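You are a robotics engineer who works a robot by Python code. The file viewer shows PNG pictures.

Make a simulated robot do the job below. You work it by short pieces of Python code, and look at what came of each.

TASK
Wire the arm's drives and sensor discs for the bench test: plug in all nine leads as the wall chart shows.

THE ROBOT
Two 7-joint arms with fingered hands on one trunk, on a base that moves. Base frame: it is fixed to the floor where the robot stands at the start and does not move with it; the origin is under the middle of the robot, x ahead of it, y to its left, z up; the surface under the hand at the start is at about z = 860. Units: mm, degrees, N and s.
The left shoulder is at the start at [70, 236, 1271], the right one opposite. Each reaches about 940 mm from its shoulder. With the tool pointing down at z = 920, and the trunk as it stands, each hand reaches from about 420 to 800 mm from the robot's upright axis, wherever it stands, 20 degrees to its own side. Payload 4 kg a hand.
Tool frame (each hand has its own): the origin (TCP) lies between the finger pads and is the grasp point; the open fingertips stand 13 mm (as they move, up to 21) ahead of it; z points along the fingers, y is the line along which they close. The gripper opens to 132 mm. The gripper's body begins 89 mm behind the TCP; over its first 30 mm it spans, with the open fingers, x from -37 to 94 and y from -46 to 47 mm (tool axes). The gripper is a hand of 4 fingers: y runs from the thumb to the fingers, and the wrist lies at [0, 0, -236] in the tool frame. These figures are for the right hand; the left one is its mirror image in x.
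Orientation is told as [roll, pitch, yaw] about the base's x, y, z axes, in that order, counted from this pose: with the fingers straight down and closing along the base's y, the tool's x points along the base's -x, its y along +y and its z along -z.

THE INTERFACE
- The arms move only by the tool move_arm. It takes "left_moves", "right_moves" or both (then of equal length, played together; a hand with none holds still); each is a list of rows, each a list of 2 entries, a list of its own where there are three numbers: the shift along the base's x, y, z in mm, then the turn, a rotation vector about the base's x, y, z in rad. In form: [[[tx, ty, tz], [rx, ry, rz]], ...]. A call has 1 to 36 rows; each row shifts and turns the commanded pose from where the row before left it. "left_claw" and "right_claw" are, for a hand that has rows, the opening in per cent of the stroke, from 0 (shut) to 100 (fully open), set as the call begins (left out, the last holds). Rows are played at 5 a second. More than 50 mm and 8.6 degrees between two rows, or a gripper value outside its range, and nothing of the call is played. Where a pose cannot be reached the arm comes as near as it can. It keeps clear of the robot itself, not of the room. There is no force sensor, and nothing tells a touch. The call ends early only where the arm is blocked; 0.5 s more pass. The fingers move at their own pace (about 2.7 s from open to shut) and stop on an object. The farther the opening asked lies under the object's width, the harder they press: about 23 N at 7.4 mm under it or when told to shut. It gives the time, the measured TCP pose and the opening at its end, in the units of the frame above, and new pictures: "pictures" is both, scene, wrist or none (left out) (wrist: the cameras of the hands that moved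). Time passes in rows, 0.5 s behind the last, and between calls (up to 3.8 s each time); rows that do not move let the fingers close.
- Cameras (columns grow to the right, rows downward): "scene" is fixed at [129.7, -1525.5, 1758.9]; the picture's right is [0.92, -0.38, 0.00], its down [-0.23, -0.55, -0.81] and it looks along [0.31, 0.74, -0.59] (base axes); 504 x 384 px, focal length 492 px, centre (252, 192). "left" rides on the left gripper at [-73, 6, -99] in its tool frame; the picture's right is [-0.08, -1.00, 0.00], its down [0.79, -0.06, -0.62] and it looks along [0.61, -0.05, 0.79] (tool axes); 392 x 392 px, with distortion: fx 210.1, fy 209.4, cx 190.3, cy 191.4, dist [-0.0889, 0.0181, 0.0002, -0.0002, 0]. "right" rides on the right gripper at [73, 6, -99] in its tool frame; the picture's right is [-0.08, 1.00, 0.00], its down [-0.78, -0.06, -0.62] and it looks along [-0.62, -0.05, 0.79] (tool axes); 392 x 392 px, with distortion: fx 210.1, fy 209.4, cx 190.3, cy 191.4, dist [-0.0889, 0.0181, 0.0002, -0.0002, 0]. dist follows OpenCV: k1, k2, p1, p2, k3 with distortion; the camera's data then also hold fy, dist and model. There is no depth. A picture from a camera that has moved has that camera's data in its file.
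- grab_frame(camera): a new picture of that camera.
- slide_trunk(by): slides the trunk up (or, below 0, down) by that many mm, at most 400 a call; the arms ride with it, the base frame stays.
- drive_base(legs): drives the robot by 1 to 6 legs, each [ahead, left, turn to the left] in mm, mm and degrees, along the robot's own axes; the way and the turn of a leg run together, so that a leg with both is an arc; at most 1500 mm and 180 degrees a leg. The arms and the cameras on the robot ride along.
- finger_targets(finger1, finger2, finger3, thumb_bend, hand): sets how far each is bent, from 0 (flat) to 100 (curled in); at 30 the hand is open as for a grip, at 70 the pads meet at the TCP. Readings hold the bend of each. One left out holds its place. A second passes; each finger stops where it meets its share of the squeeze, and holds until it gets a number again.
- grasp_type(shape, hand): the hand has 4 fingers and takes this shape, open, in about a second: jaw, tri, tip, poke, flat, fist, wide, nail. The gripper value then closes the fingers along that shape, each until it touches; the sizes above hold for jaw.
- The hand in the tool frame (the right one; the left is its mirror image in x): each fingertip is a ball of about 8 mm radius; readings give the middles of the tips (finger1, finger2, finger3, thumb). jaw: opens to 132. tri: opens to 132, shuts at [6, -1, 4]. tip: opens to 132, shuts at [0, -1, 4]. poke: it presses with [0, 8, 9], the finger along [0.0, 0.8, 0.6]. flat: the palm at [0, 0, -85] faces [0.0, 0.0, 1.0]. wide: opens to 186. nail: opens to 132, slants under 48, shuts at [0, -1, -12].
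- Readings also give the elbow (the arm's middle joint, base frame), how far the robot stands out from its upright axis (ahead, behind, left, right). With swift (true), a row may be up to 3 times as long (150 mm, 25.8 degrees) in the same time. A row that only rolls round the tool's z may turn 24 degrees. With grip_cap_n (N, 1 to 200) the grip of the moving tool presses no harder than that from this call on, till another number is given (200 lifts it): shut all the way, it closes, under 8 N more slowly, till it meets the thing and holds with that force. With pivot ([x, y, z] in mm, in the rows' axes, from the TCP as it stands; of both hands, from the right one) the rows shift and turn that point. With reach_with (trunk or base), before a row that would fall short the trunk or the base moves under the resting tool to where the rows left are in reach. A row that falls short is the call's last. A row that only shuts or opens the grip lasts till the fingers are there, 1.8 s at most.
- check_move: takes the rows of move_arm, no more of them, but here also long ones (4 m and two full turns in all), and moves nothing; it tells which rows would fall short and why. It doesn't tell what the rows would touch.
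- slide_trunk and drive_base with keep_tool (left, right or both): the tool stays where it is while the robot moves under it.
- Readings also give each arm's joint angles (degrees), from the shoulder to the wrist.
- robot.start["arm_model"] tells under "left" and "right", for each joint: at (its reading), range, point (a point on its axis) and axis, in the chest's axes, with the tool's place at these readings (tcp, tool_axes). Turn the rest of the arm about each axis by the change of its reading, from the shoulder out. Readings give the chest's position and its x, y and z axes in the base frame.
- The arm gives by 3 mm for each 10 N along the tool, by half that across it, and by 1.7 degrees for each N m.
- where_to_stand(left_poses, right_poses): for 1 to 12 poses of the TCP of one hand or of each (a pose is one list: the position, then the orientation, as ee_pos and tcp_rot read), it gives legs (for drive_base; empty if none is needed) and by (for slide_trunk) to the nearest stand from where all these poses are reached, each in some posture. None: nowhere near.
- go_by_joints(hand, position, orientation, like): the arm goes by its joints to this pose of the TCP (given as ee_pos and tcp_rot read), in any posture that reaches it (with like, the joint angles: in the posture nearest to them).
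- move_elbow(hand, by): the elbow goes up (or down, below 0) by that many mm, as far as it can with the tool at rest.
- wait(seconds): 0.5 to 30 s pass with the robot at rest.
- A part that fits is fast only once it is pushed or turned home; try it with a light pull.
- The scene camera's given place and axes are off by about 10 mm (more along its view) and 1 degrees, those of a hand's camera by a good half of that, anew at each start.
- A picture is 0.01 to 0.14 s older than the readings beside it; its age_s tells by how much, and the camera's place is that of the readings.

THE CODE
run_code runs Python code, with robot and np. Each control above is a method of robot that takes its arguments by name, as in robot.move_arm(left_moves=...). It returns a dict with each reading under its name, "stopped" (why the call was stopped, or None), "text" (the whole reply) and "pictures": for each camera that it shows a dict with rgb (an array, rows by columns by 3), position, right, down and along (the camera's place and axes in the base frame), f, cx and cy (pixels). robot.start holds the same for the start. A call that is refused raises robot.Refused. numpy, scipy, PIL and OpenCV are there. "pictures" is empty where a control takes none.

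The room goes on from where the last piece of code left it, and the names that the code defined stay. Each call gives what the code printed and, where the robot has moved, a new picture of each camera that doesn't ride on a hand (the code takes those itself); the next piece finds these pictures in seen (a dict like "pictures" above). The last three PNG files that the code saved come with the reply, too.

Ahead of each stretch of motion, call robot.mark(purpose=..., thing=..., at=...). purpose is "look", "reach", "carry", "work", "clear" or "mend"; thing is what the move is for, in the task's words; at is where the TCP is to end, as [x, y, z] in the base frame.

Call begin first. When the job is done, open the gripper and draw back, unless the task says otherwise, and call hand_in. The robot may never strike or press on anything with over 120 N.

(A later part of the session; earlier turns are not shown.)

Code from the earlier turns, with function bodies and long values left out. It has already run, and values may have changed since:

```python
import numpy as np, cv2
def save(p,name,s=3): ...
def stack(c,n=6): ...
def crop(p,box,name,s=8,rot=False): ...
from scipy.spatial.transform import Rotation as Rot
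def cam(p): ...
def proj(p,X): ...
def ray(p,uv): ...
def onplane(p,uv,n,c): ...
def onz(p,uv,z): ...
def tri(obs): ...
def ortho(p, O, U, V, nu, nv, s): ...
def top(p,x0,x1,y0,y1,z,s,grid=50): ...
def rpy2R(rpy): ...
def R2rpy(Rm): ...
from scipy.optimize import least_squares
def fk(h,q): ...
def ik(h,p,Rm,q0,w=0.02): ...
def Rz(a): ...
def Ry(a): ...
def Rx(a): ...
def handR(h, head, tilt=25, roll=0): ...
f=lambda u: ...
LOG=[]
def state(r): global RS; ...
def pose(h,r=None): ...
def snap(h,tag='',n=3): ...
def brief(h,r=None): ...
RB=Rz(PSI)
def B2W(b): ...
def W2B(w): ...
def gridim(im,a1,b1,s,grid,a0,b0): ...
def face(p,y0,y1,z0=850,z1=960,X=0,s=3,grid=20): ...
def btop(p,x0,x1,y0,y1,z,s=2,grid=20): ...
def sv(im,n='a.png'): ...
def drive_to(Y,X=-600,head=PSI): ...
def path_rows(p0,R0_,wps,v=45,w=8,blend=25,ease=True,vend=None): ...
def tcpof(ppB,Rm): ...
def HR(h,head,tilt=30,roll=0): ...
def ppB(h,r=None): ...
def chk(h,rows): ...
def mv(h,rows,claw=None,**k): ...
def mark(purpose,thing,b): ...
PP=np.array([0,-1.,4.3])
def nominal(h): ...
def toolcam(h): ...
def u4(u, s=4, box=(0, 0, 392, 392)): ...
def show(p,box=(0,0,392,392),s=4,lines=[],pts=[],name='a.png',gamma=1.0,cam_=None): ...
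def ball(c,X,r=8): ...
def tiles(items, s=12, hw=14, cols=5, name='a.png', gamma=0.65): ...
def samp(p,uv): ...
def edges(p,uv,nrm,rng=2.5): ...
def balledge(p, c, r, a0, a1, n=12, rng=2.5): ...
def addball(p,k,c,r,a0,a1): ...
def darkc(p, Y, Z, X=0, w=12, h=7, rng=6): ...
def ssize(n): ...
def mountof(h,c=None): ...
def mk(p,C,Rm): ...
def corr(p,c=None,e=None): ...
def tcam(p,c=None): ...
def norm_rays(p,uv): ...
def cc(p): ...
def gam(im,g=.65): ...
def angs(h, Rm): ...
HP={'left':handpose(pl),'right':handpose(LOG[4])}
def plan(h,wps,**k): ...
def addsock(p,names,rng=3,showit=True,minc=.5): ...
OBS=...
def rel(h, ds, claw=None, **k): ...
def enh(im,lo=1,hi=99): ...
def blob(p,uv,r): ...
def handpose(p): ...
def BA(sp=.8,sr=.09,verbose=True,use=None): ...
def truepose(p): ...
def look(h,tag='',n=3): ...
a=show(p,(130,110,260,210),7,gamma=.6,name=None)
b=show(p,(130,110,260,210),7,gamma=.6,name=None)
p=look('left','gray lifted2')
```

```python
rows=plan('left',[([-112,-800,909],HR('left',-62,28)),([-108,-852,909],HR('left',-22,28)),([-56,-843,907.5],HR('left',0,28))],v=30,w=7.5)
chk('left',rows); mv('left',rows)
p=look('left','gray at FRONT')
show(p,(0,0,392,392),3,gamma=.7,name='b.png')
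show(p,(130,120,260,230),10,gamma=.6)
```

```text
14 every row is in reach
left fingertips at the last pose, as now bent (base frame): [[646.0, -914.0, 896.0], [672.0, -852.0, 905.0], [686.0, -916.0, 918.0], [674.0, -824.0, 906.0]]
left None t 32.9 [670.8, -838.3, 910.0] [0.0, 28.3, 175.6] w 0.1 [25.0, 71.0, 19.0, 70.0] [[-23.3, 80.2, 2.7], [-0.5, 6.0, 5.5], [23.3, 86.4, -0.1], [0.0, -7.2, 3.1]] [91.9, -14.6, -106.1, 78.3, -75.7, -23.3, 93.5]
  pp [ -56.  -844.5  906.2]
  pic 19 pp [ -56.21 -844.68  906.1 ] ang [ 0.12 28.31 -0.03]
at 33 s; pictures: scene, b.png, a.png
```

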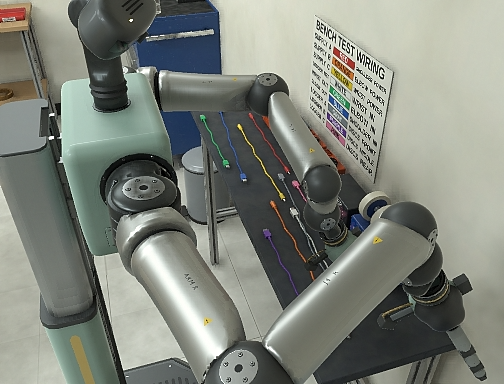

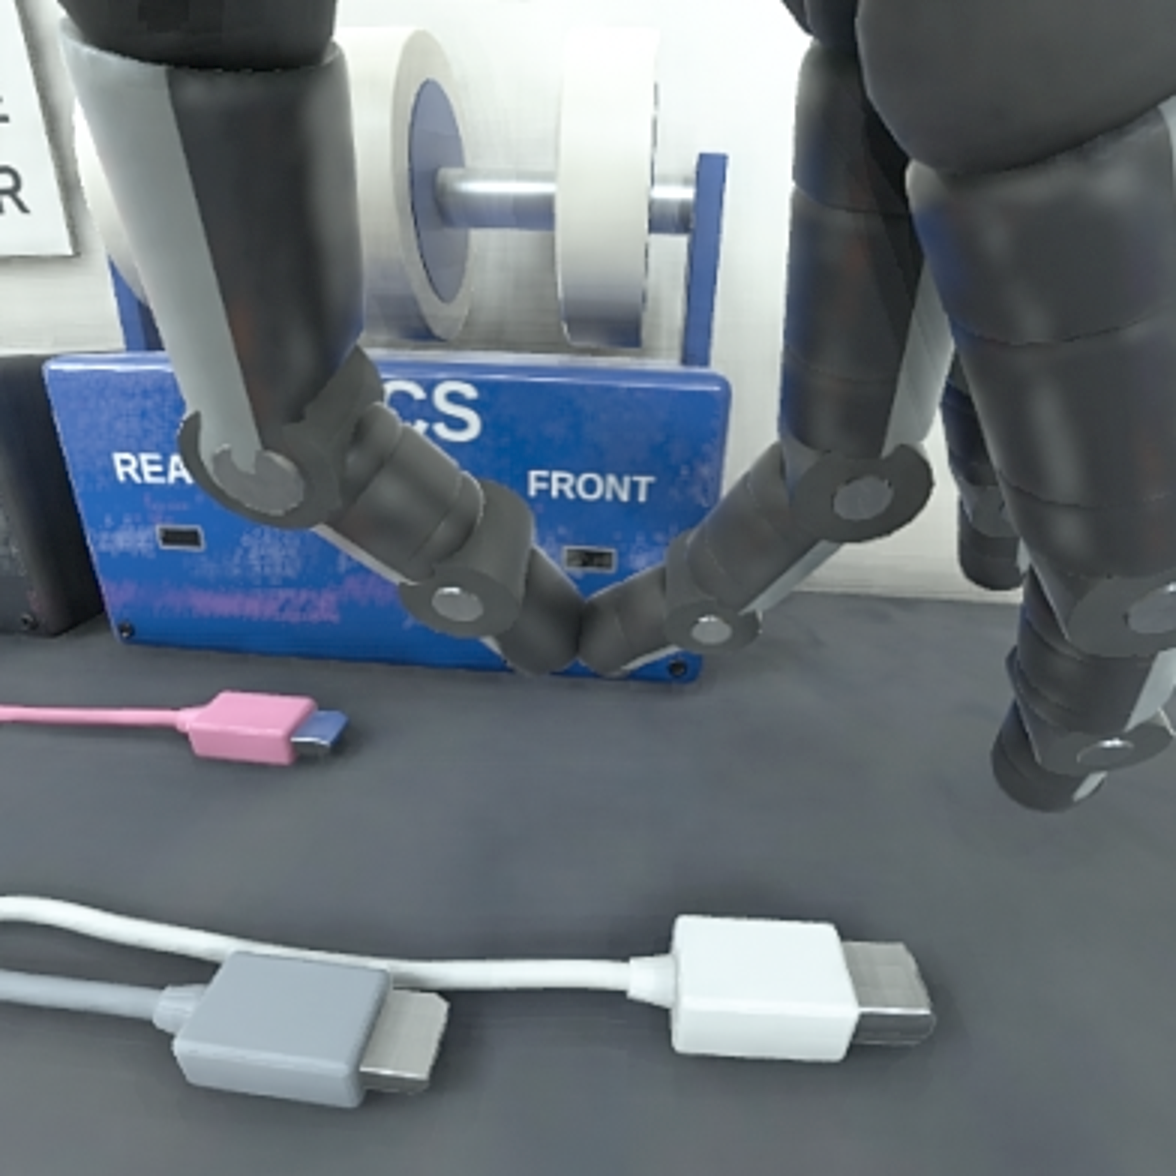

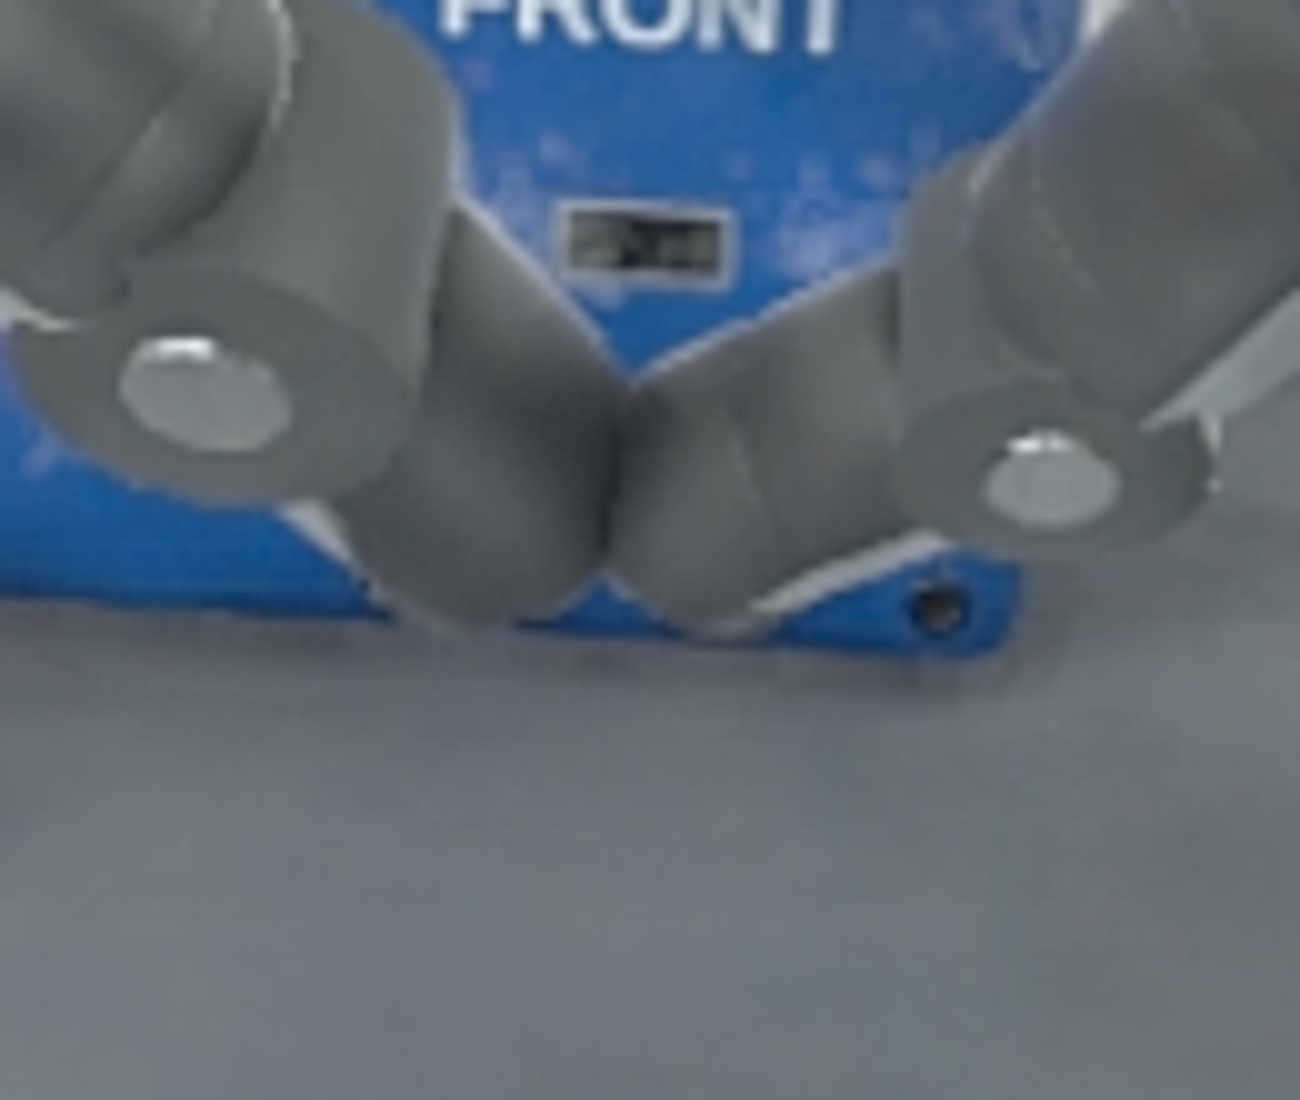

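```python
p19=LOG[19]; addsock(p19,['REAR','FRONT'],showit=False)
for n,u in [('scD',(127,631)),('scL',(29,621)),('scE',(678,669))]:
    uv=blob(p19,u4(u,3),2.6); OBS.append((19,n,uv,.35))
BA()
q=cc(p19)
sv(gam(np.vstack([btop(q,-135,-25,-915,-735,z,s=6,grid=10) for z in (869.6,862.7)]),.8))
show(p19,(70,10,392,170),5,gamma=.9,name='b.png');
```

```text
REAR [ 0.  -0.2  0.4] 0.98
FRONT [ 0.  -0.4  1.2] 0.95
code30:46: RuntimeWarning: invalid value encountered in sqrt
  sd=np.sqrt(np.diag(np.linalg.inv(s.jac.T@s.jac)))
cost 64.6 426
left [ 3.56  3.2   7.13 -0.28  0.58  0.34] [0.35 0.46 0.49 0.16 0.11 0.11]
right [ 2.26 -0.04 -1.36  0.36 -0.29  0.19] [0.54 0.64 0.69 0.1  0.15 0.12]
plane [ -2.39  -3.4  900.19] [0.72 2.26 0.48]
{'A': [-2.2, -570.4, 900.2], 'B': [-2.0, -606.4, 900.2], 'C': [-1.9, -642.4, 900.2], 'EL_IN': [-3.0, -329.0, 900.2], 'EL_OUT': [-3.1, -293.0, 900.2], 'EL_P': [-3.2, -257.0, 900.2], 'FRONT': [-1.2, -843.5, 900.2], 'MID': [-1.4, -783.5, 900.2], 'NET': [-2.3, -534.4, 900.2], 'REAR': [-1.6, -723.5, 900.2], 'SUP_B': [-3.6, -152.8, 900.2], 'SUP_C': [-3.4, -188.8, 900.2], 'WR_IN': [-2.5, -464.1, 900.2], 'WR_OUT': [-2.7, -428.1, 900.2], 'WR_P': [-2.8, -392.1, 900.2], 'gBL': [-68.9, -675.7, 861.5], 'gBR': [-84.1, -681.1, 858.1], 'gFL': [-68.2, -703.6, 869.0], 'gFR': [-84.4, -702.4, 869.8], 'gRL': [-68.4, -677.7, 868.9], 'gRR': [-84.6, -678.6, 868.6], 'gTL': [-70.0, -711.0, 867.0], 'gTR': [-82.3, -712.2, 866.4], 'scD': [-1.6, -696.8, 867.8], 'scE': [6.9, -870.8, 863.5], 'scL': [-1.1, -661.1, 867.3]}
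0 right [ 0.05 -0.09 -0.06 -0.02  0.   -0.01] rms 0.09 pp [-276.6 -532.5 1138.3]
2 right [-0.27 -0.09  0.01 -0.02  0.02 -0.01] rms 0.05 pp [-277.  -532.1 1138. ]
3 right [-0.11  0.8   0.33  0.03 -0.02  0.04] rms 0.16 pp [-216.  -489.8 1065.8]
6 left [ 0.61  0.16 -0.55  0.01 -0.01  0.01] rms 0.2 pp [ -91.6 -637.8  978.1]
7 left [-0.1  -0.55  0.44 -0.04  0.01 -0.02] rms 0.14 pp [ -76.7 -682.2  890.1]
8 left [ 0.54  0.28  0.14 -0.01  0.02  0.02] rms 0.18 pp [ -77.1 -684.   872.2]
9 left [-0.1   0.03 -0.21  0.03  0.    0.03] rms 0.14 pp [ -76.  -684.6  871.5]
13 left [-0.34 -0.32  0.46  0.   -0.01 -0.01] rms 0.08 pp [ -76.9 -700.5  904.5]
19 left [-0.05 -0.14 -0.58  0.05 -0.01 -0.03] rms 0.16 pp [ -56.3 -844.8  905.5]
at 33 s; pictures: a.png, b.png
```

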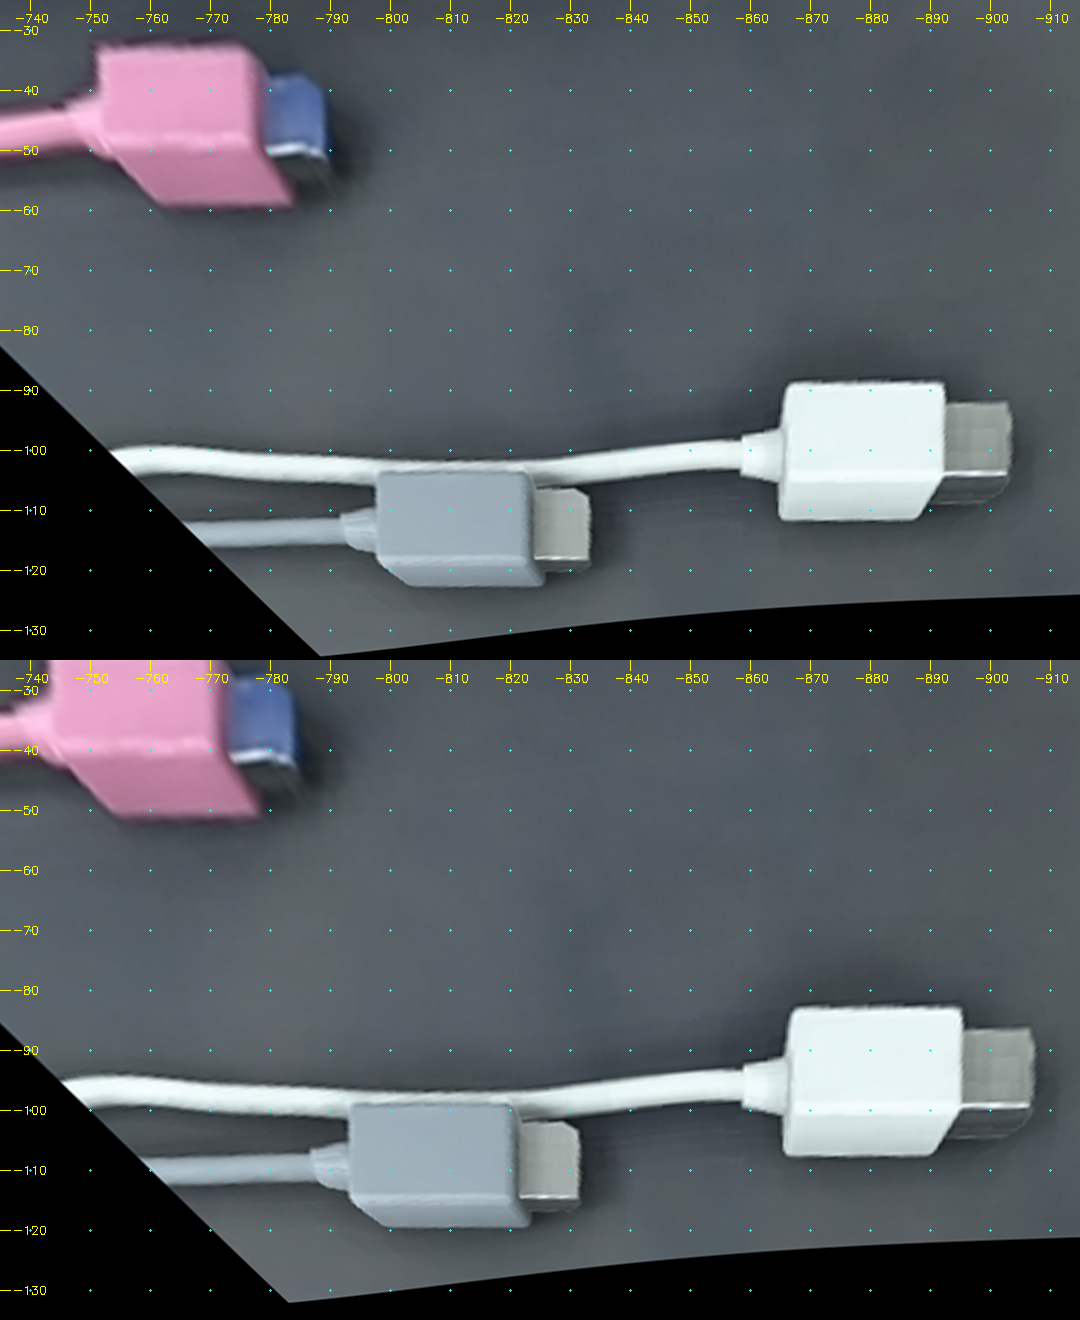

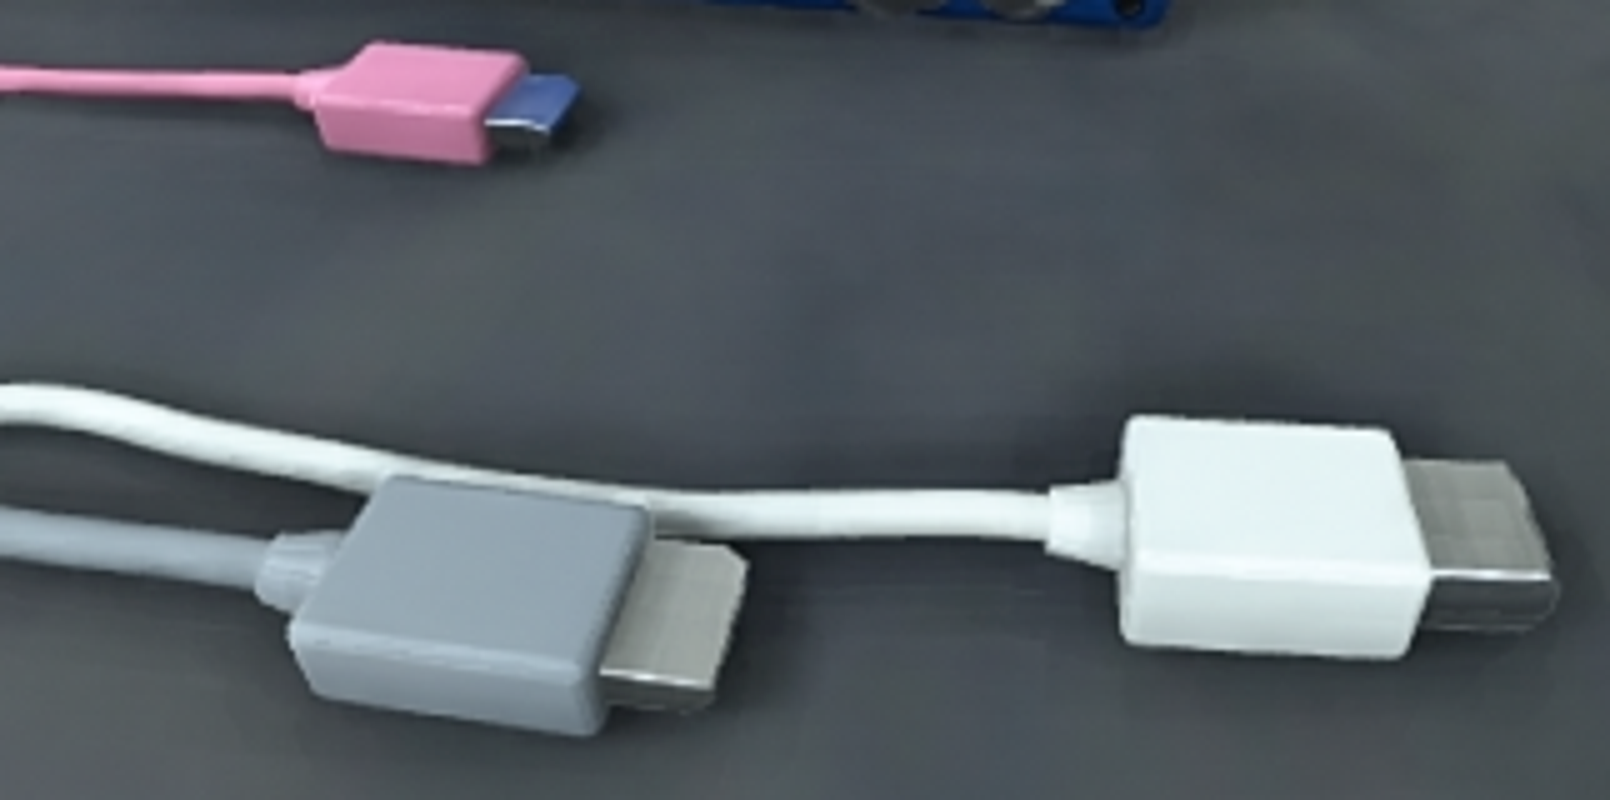

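```python
from scipy.spatial import ConvexHull
DIM={'usb':dict(L=26.,W=16.,H=8.5,l=10.,w=12.,h=4.5,ch=1.5,rho=1.),'rj':dict(L=26.,W=16.,H=13.,l=12.,w=11.7,h=8.,ch=1.5,rho=1.)}
def plugT(x): return np.array(x[:3]),Rot.from_euler('ZYX',[x[3],-x[4],x[5]],degrees=True).as_matrix()  # front-face middle; heading, nose-up pitch, roll
def plugpts(D):
    r=D['rho']; 
    if D.get('round'):
        a=np.linspace(0,2*np.pi,32,endpoint=False); ring=lambda x,R:np.c_[np.full(32,x),R*np.cos(a),R*np.sin(a)]
        return np.r_[ring(-r,D['W']/2-r),ring(-D['L']+r,D['W']/2-r)],np.r_[ring(0,D['w']/2),ring(D['l']-D['ch'],D['w']/2),ring(D['l'],D['w']/2-D['ch']*.7)],np.r_[ring(-D['L'],3.7),ring(-D['L']-6,2.8)]
    box=lambda xs,w,h:np.array([[x,sy*w,sz*h] for x in xs for sy in(-1,1) for sz in(-1,1)])
    a=np.linspace(0,2*np.pi,16,endpoint=False); ring=lambda x,R:np.c_[np.full(16,x),R*np.cos(a),R*np.sin(a)]
    return box([-r,-D['L']+r],D['W']/2-r,D['H']/2-r),np.r_[box([0,D['l']-D['ch']],D['w']/2,D['h']/2),box([D['l']],D['w']/2-D['ch']*.7,D['h']/2-D['ch']*.7)],np.r_[ring(-D['L'],3.7),ring(-D['L']-6,2.8)]
def benchcam(q):
    C,Rm,_,_=cam(q); return mk(q,W2B(C),Rm@RB)
def inpoly(poly,pts,m=0): return np.array([cv2.pointPolygonTest(poly.astype(np.float32),(float(a),float(b)),True)>-m for a,b in pts])
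def outline(c,x,D,step=1.5,occ=[]):
    t,Rm=plugT(x); parts=plugpts(D); UV=[proj(c,t+P_@Rm.T) for P_ in parts]; H=[ConvexHull(u).vertices for u in UV]; out=[]
    behind=(Rm.T@(c['position']-t))[0]<0
    for k in (0,1):
        u=UV[k]; hv=H[k]; cen=u[hv].mean(0)
        for a,b in zip(hv,np.roll(hv,-1)):
            d=u[b]-u[a]; Ln=np.linalg.norm(d)
            if Ln<.5: continue
            if k==1 and parts[1][a][0]==0 and parts[1][b][0]==0: continue
            n=np.array([d[1],-d[0]])/Ln; n*=np.sign(n@(u[a]-cen)); m=max(1,int(Ln/step))
            for s in (np.arange(m)+.5)/m:
                if Ln>5 and min(s,1-s)*Ln<.8: continue
                out.append([k,a,b,s,n[0],n[1]])
    out=np.array(out); uv=outpts(c,x,D,out); keep=np.ones(len(out),bool)
    keep&=~((out[:,0]==1)&inpoly(UV[0][H[0]],uv,D['rho']*1.8+.7))
    keep&=~inpoly(UV[2][H[2]],uv,1.5)
    if not behind: keep&=~((out[:,0]==0)&inpoly(UV[1][H[1]],uv,1))
    cab=proj(c,t+np.array([[-D['L']-2,3.5,0],[-D['L']-2,-3.5,0],[-D['L']-25,-4,-3],[-D['L']-25,4,-3]])@Rm.T); keep&=~inpoly(cab,uv,1)
    for o in occ: keep&=~inpoly(o,uv,1.2)
    return out[keep]
def outpts(c,x,D,o):
    t,Rm=plugT(x); parts=plugpts(D)
    X=np.array([parts[int(k)][int(a)]*(1-s)+parts[int(k)][int(b)]*s for k,a,b,s,_,_ in o]); X=t+X@Rm.T
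    dep=(X-c['position'])@c['along']; return proj(c,X)+o[:,4:6]*((o[:,0]==0)*D['rho']*205/dep)[:,None]
def fitplug(cs,x,D,free=(),sig=(3,3,3,6,6,6),occ=None,table=None,rngs=(3,2,1.2,1.),prior=None):
    x=np.array(x,float); x0=np.array(prior if prior is not None else x,float); D=dict(D); sig=np.array(sig,float)
    for rg in rngs:
        E=[]
        for j,c in enumerate(cs):
            o=outline(c,x,D,occ=occ[j] if occ else []); uv,g,t=edges(c,outpts(c,x,D,o),o[:,4:6],rg); w=np.clip(g/12,0,1)*(abs(t)<rg-.05); E.append((o,uv,w))
        def res(v):
            D2=dict(D); D2.update(zip(free,v[6:])); r=[(v[:6]-x0)/sig]
            if table is not None: r.append([(v[2]-D2['H']/2-table[0])/table[1]])
            for c,(o,uv,w) in zip(cs,E): r.append(((outpts(c,v[:6],D2,o)-uv)*o[:,4:6]).sum(1)*w/.45)
            return np.concatenate(r)
        s=least_squares(res,np.r_[x,[D[k] for k in free]],loss='cauchy',f_scale=1.2); x=s.x[:6]; D.update(zip(free,s.x[6:]))
    sd=np.sqrt(np.abs(np.diag(np.linalg.pinv(s.jac.T@s.jac))))
    return x,D,sd,E
def drawfit(c,x,D,E=None,s=10,m=14,gamma=.7,extra=[],box=None):
    t,Rm=plugT(x); u=proj(c,t+np.vstack(plugpts(D))@Rm.T); 
    if box is None: box=(max(0,int(u[:,0].min()-m)),max(0,int(u[:,1].min()-m)),min(392,int(u[:,0].max()+m)),min(392,int(u[:,1].max()+m)))
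    im=show(c,box,s,lines=extra,name=None,gamma=gamma); o=E[0] if E else outline(c,x,D)
    g=lambda uv:np.c_[(box[2]-uv[:,0]-.5)*s-.5,(box[3]-uv[:,1]-.5)*s-.5]
    for a in g(outpts(c,x,D,o)): cv2.circle(im,(int(a[0]*16),int(a[1]*16)),24,(255,255,0),-1,cv2.LINE_AA,4)
    if E:
        for a,w in zip(g(E[1]),E[2]):
            if w>.3: cv2.circle(im,(int(a[0]*16),int(a[1]*16)),16,(255,0,0),-1,cv2.LINE_AA,4)
    return im
def hcat(ims):
    h=max(i.shape[0] for i in ims); return np.hstack([np.pad(i,((0,h-i.shape[0]),(0,2),(0,0))) for i in ims])
cs=[benchcam(cc(LOG[i])) for i in (6,7,8,9)]
x,D,sd,E=fitplug(cs,[-76.3,-703,865,-90,0,0],DIM['usb'],free=('L','W','H','l','w'),sig=(3,3,3,6,.3,.3)); print(x.round(2),{k:round(v,2) for k,v in D.items()},sd.round(2))
sv(hcat([drawfit(c,x,D,e,8,6) for c,e in zip(cs,E)]))
c=benchcam(cc(p19)); ims=[]
for x0,k in [([-111,-823.5,865,-90,0,0],'usb'),([-40.5,-777.5,865,-88,0,0],'usb'),([-98,-891,867,-90,0,0],'rj')]:
    x,D,sd,E=fitplug([c],x0,DIM[k],free=('L','W','H','l','w'),sig=(3,3,3,6,.3,.3),table=(860.2,.05)); print(x.round(2),{k:round(v,2) for k,v in D.items()},sd.round(2)); ims.append(drawfit(c,x,D,E[0],5,5))
sv(hcat(ims),'b.png')
```

```text
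[ -75.8  -711.2   862.33  -90.02   -0.06   -0.03] {'L': np.float64(30.1), 'W': np.float64(16.77), 'H': np.float64(9.8), 'l': np.float64(5.94), 'w': np.float64(11.74), 'h': 4.5, 'ch': 1.5, 'rho': 1.0} [0.1  0.81 0.43 0.27 0.31 0.28 0.65 0.12 0.4  0.   0.  ]
[-110.84 -822.98  864.94  -90.12    0.05   -0.03] {'L': np.float64(25.75), 'W': np.float64(16.03), 'H': np.float64(9.47), 'l': np.float64(8.72), 'w': np.float64(12.02), 'h': 4.5, 'ch': 1.5, 'rho': 1.0} [0.08 0.18 0.12 0.23 0.3  0.3  0.19 0.15 0.22 0.19 0.11]
[ -40.33 -776.93  864.98  -89.47    0.02   -0.01] {'L': np.float64(25.95), 'W': np.float64(15.99), 'H': np.float64(9.55), 'l': np.float64(7.75), 'w': np.float64(12.22), 'h': 4.5, 'ch': 1.5, 'rho': 1.0} [0.28 0.32 0.16 0.75 0.3  0.3  0.37 0.47 0.32 0.36 0.53]
[ -98.68 -891.33  866.41  -90.05    0.04    0.01] {'L': np.float64(25.69), 'W': np.float64(15.91), 'H': np.float64(12.42), 'l': np.float64(12.35), 'w': np.float64(11.79), 'h': 8.0, 'ch': 1.5, 'rho': 1.0} [0.1  0.09 0.13 0.25 0.29 0.29 0.1  0.2  0.24 0.1  0.11]
at 33 s; pictures: a.png, b.png
```

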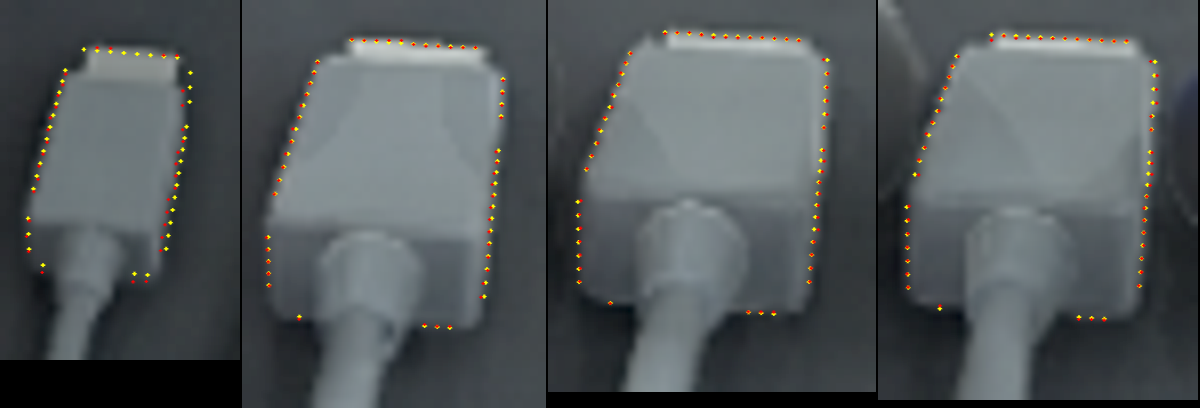

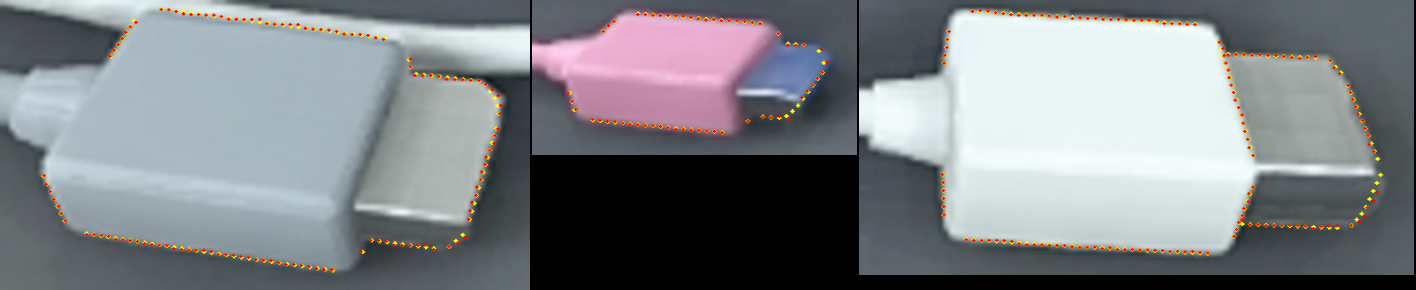

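```python
DIM['usb'].update(L=25.8,W=16,H=9.5,l=8.7,w=12); DIM['rj'].update(L=25.8,W=16,H=12.5,l=12.2,w=11.7)
for i in (7,8,9):
    c=benchcam(cc(LOG[i])); x,D,sd,E=fitplug([c],[-76.3,-703,865,-90,0,0],DIM['usb'],sig=(3,3,3,6,.3,.3)); print(i,x.round(2),sd.round(2),W2B(truepose(LOG[i])[0]+truepose(LOG[i])[1]@PP).round(2))
HP['left']=truepose(p19)
mark("mend","gray lead",[-111,-804,872])
mv('left',plan('left',[([-95,-815,902],HR('left',-55,28)),([-110.8,-804.5,884],HR('left',-90,28))],v=30,w=8),claw=15,grip_cap_n=4)
p=look('left','gray again')
c=benchcam(cc(p)); x,D,sd,E=fitplug([c],[-110.8,-823,865,-90,0,0],DIM['usb'],sig=(3,3,3,6,.3,.3),table=(860.2,.7)); print(x.round(2),sd.round(2))
sv(drawfit(c,x,D,E[0],7,box=(90,60,290,260)))
```

```text
7 [ -76.26 -702.56  865.42  -90.28   -0.1    -0.07] [0.11 0.7  0.4  0.4  0.29 0.31] [ -76.68 -682.21  890.14]
8 [ -76.46 -701.74  865.57  -90.04    0.     -0.01] [0.1  0.65 0.32 0.39 0.25 0.29] [ -77.11 -683.98  872.17]
9 [ -76.4  -701.85  865.5   -90.23    0.09    0.08] [0.11 0.66 0.32 0.42 0.27 0.31] [ -75.96 -684.6   871.49]
left None t 36.0 [621.9, -790.3, 888.5] [0.0, 27.9, 85.4] w 19.8 [0.0, 64.0, 1.0, 64.0] [[-23.0, 103.5, -11.6], [-0.4, 18.1, 5.3], [23.1, 102.0, -12.8], [-0.5, -19.0, 3.4]] [95.7, 12.5, -117.8, 96.5, -34.9, 5.5, -5.1]
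  pp [-109.6 -803.5  884.7]
  pic 20 pp [-109.64 -803.24  884.48] ang [-90.16  27.9    0.01]
[-110.68 -820.59  866.    -90.32   -1.18   -0.16] [0.1  0.97 0.53 0.48 0.67 0.38]
at 36 s; pictures: scene, a.png
```

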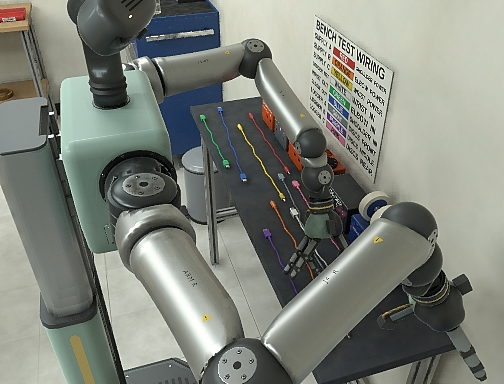

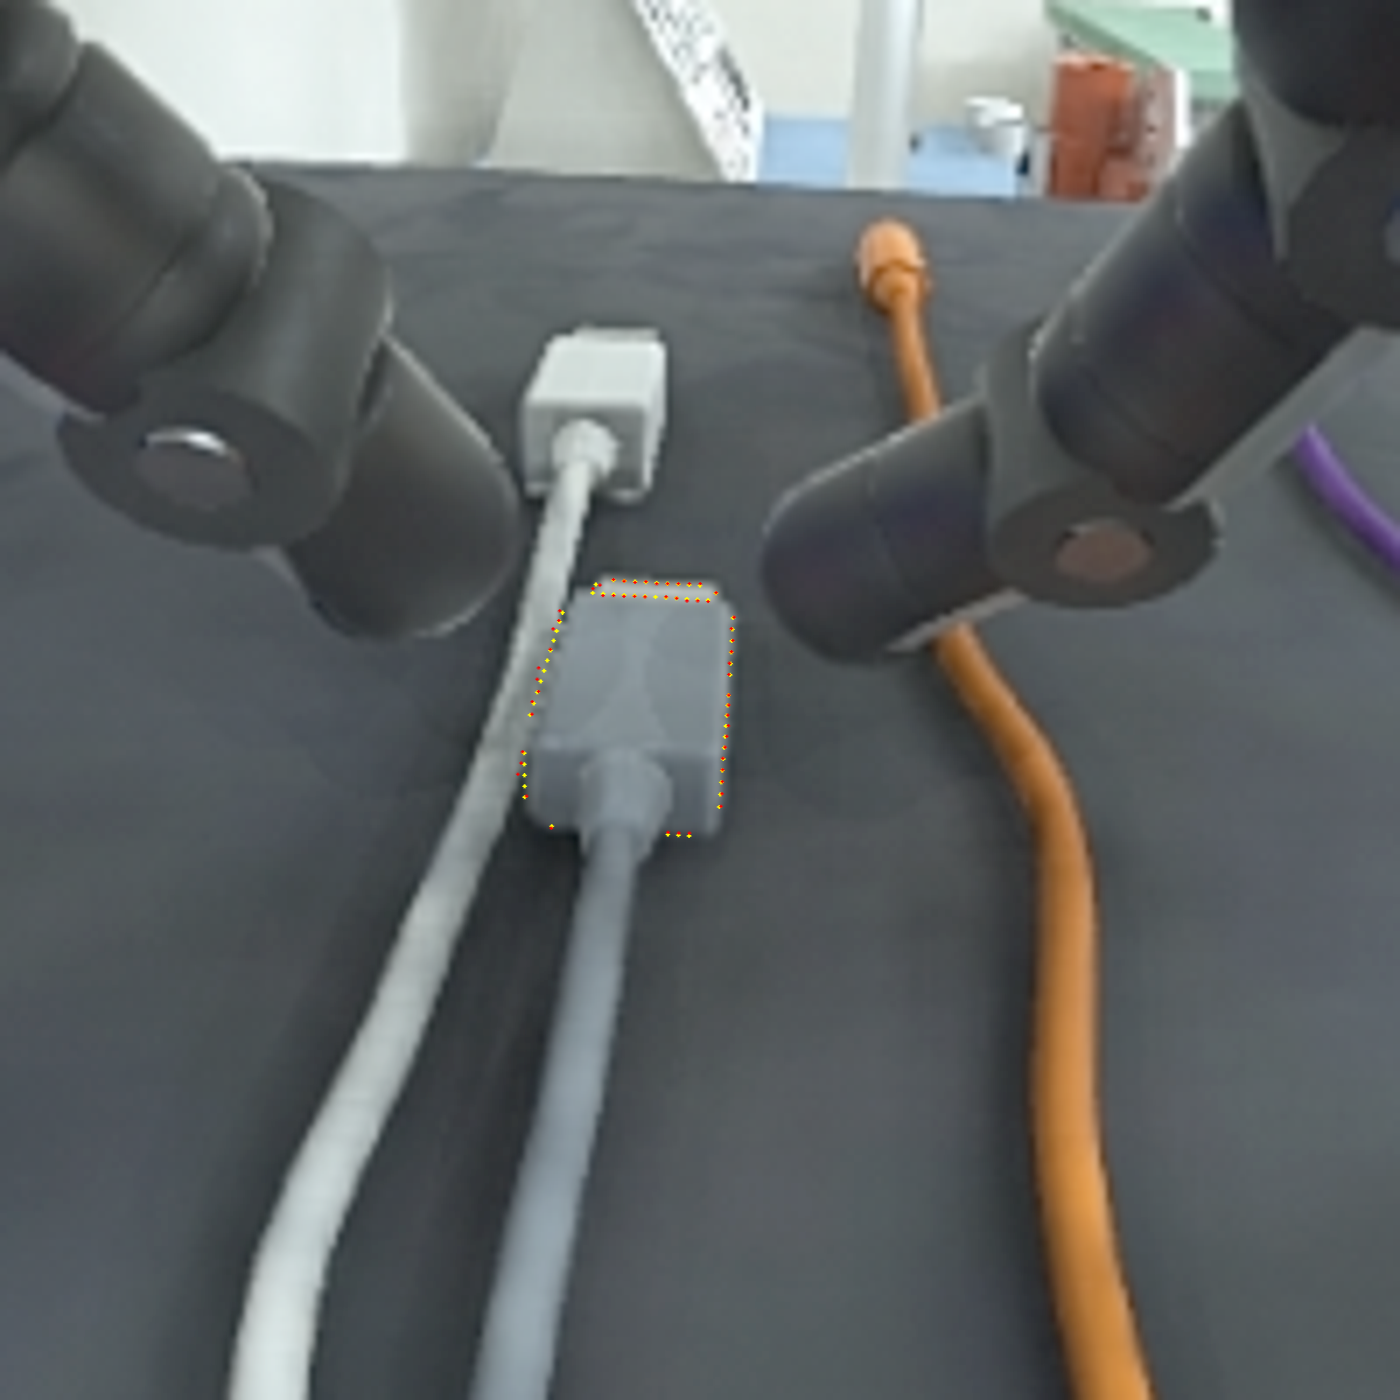

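```python
rel('left',[(-1.1,0,-7),(0,0,-5),(0,0,-2.2)])
rel('left',[(0,0,0)],claw=0,grip_cap_n=4)
rel('left',[(0,0,4),(1,0,4.5),(5,0,.5),(5,0,0)])
p=look('left','gray over cord')
c=benchcam(cc(p)); show(p,(90,60,290,260),7,gamma=.7)
sv(gam(btop(cc(p),-130,-70,-880,-740,862.5,s=8,grid=10)),'b.png')
```

```text
left None t 36.7 [619.5, -791.0, 874.4] [0.0, 27.9, 85.4] w 19.9 [0.0, 64.0, 1.0, 64.0] [[-23.0, 103.5, -11.6], [-0.4, 18.1, 5.3], [23.1, 102.0, -12.8], [-0.5, -19.0, 3.4]] [94.2, 12.0, -118.4, 95.6, -34.3, 4.6, -5.9]
  pp [-111.9 -804.3  870.6]
left None t 37.4 [621.0, -789.2, 877.0] [-0.3, 28.1, 85.5] w 9.8 [0.0, 66.0, 1.0, 67.0] [[-23.0, 103.5, -11.6], [-0.3, 14.5, 6.7], [23.1, 102.0, -12.8], [-0.1, -15.9, 4.1]] [94.2, 12.0, -118.4, 95.6, -34.2, 4.4, -6.0]
  pp [-110.5 -802.4  873.2]
left None t 38.7 [630.8, -791.8, 883.4] [0.0, 28.0, 85.5] w 8.4 [12.0, 66.0, 14.0, 67.0] [[-22.5, 91.7, -3.3], [-0.3, 14.5, 6.7], [22.9, 90.5, -3.6], [-0.2, -15.3, 4.1]] [95.7, 11.6, -119.0, 94.1, -33.9, 6.9, -5.7]
  pp [-100.6 -804.3  879.6]
  pic 21 pp [ -99.91 -803.62  878.91] ang [-90.05  27.94  -0.03]
at 39 s; pictures: scene, a.png, b.png
```

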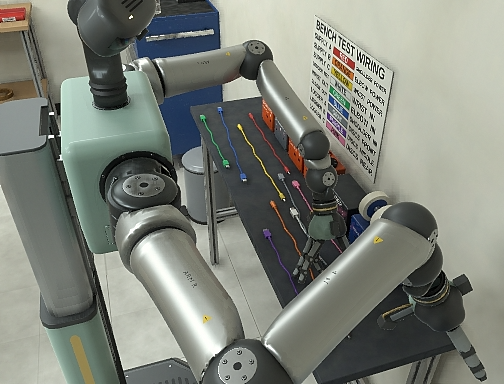

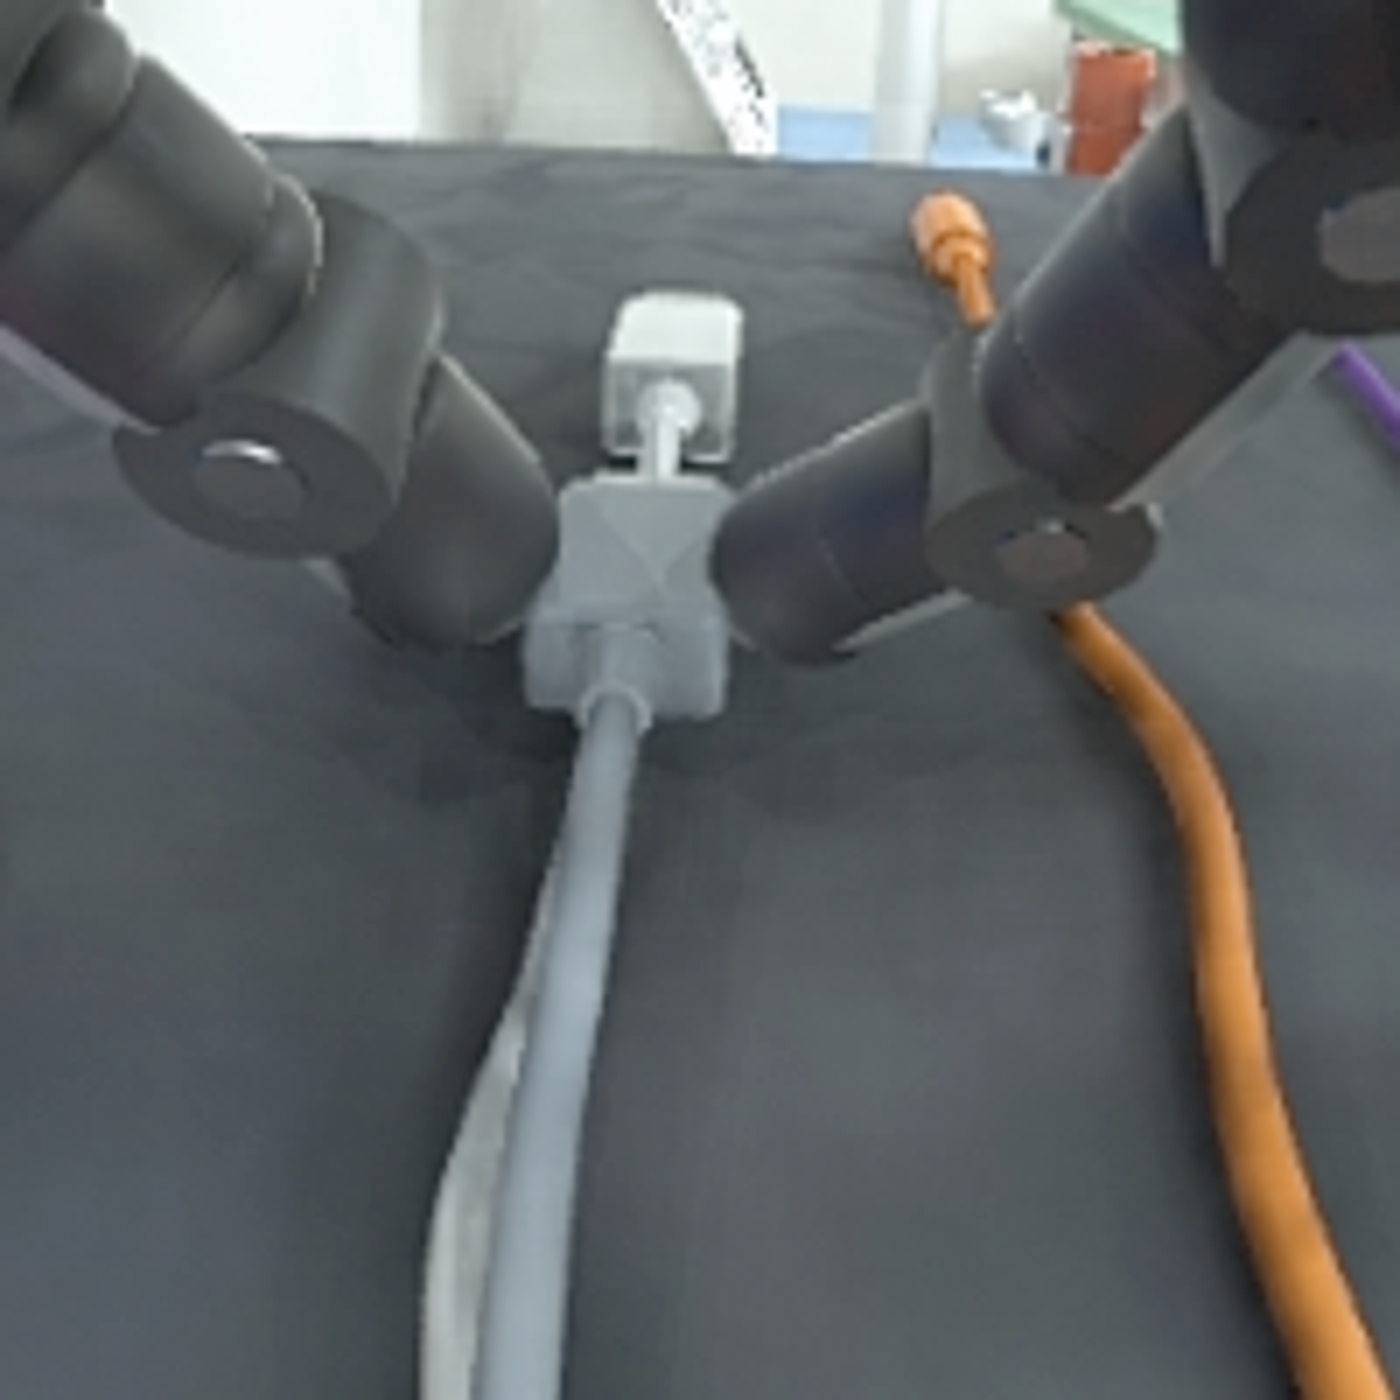

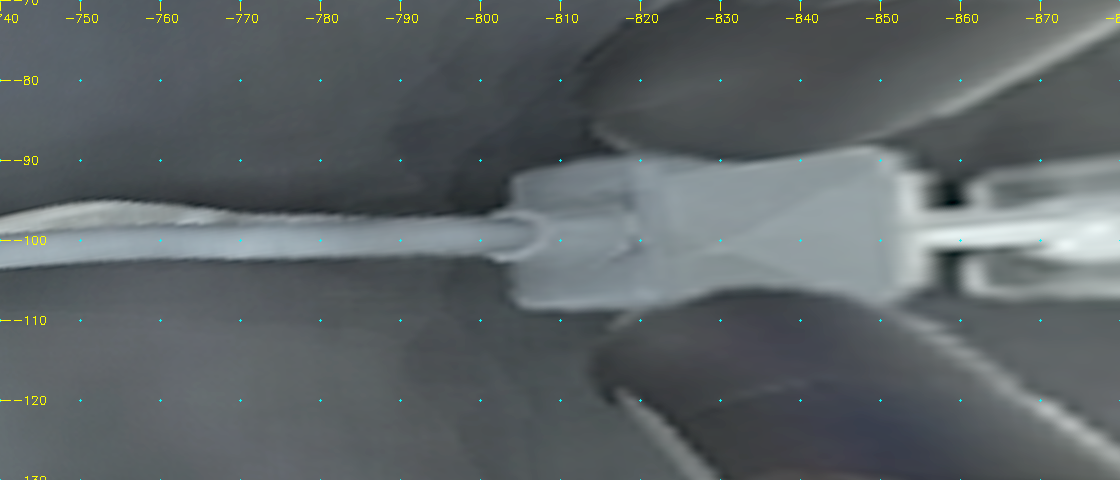

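```python
rel('left',[(0.4,0,-3.3)])
rel('left',[(0,0,0),(0,0,0),(0,0,-3),(0,0,-2.7)],claw=12.8)
p=look('left','gray on cord')
show(p,(90,60,290,260),7,gamma=.7);
```

```text
left None t 39.2 [631.8, -790.4, 880.4] [0.1, 28.0, 85.5] w 8.4 [12.0, 66.0, 14.0, 67.0] [[-22.5, 91.7, -3.3], [-0.3, 14.5, 6.7], [22.9, 90.5, -3.6], [-0.2, -15.3, 4.1]] [95.3, 11.5, -119.1, 93.9, -33.7, 6.8, -5.9]
  pp [ -99.7 -802.8  876.6]
left None t 41.1 [631.4, -790.7, 874.2] [0.1, 28.1, 85.3] w 17.5 [2.0, 65.0, 1.0, 65.0] [[-23.9, 101.3, -12.1], [0.9, 17.3, 5.0], [22.7, 102.3, -11.4], [0.4, -17.9, 3.3]] [94.8, 11.3, -119.3, 93.5, -33.4, 6.6, -6.2]
  pp [-100.1 -803.1  870.4]
  pic 22 pp [ -99.63 -803.79  871.23] ang [-90.16  28.07  -0.04]
at 41 s; pictures: scene, a.png
```

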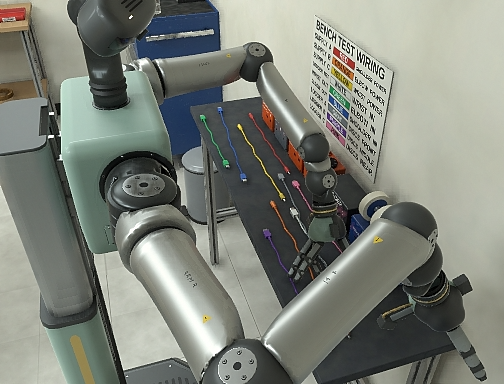

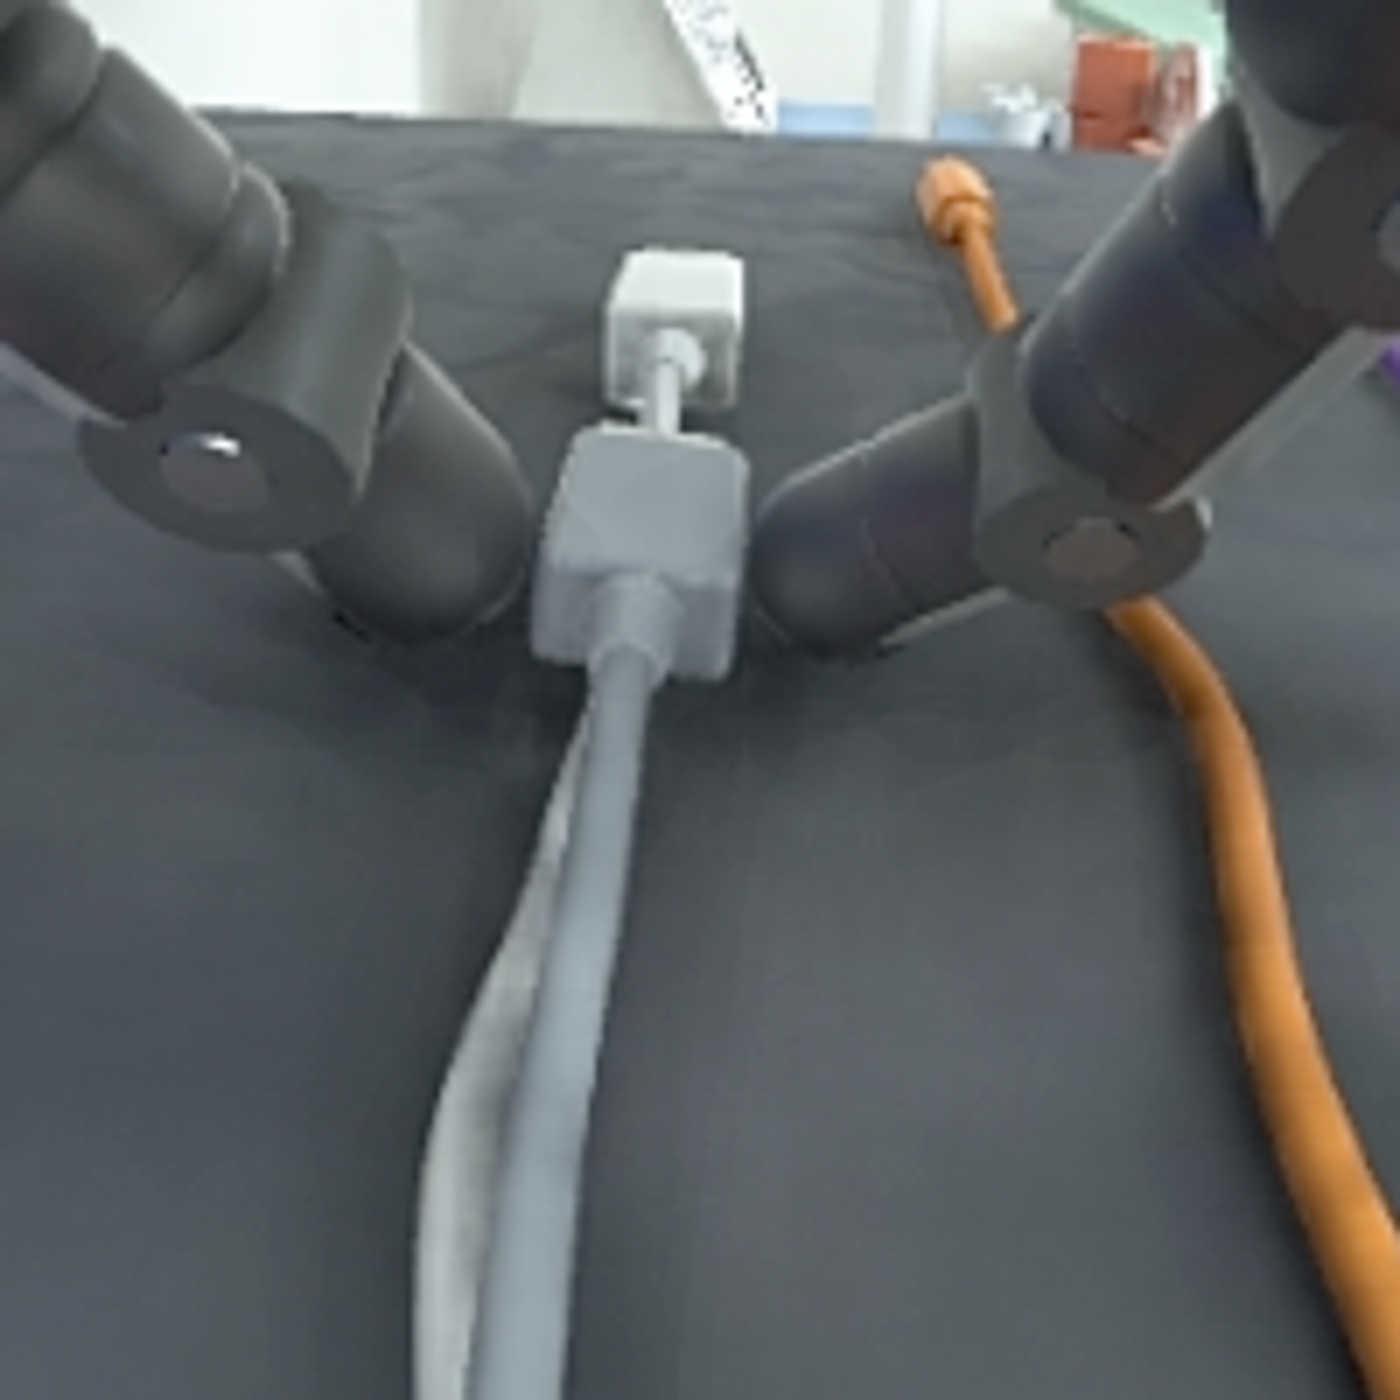

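```python
rel('left',[(0,0,0)],claw=0,grip_cap_n=15)
mark("carry","gray lead",[-50,-843,902])
rel('left',[(0,0,6),(0,-4,12),(0,-8,12)])
p=look('left','gray lifted3')
show(p,(90,60,290,260),7,gamma=.7);
```

```text
left None t 42.4 [631.2, -790.5, 873.7] [0.0, 28.1, 85.3] w 12.6 [14.0, 67.0, 13.0, 67.0] [[-22.9, 89.7, -3.4], [-0.3, 13.5, 4.7], [22.9, 90.3, -3.3], [0.0, -14.4, 3.2]] [94.8, 11.4, -119.3, 93.6, -33.3, 6.5, -6.3]
  pp [-100.3 -802.9  869.9]
left None t 43.5 [631.0, -803.0, 904.6] [-0.1, 27.9, 85.5] w 12.4 [27.0, 66.0, 25.0, 67.0] [[-23.8, 77.4, 3.8], [-0.3, 13.5, 4.7], [22.7, 79.0, 2.8], [-0.1, -15.1, 3.4]] [97.3, 10.8, -116.9, 94.3, -35.9, 7.9, -4.0]
  pp [ -99.5 -815.4  900.8]
  pic 23 pp [ -99.13 -814.87  900.41] ang [-90.01  27.92   0.02]
at 43 s; pictures: scene, a.png
```

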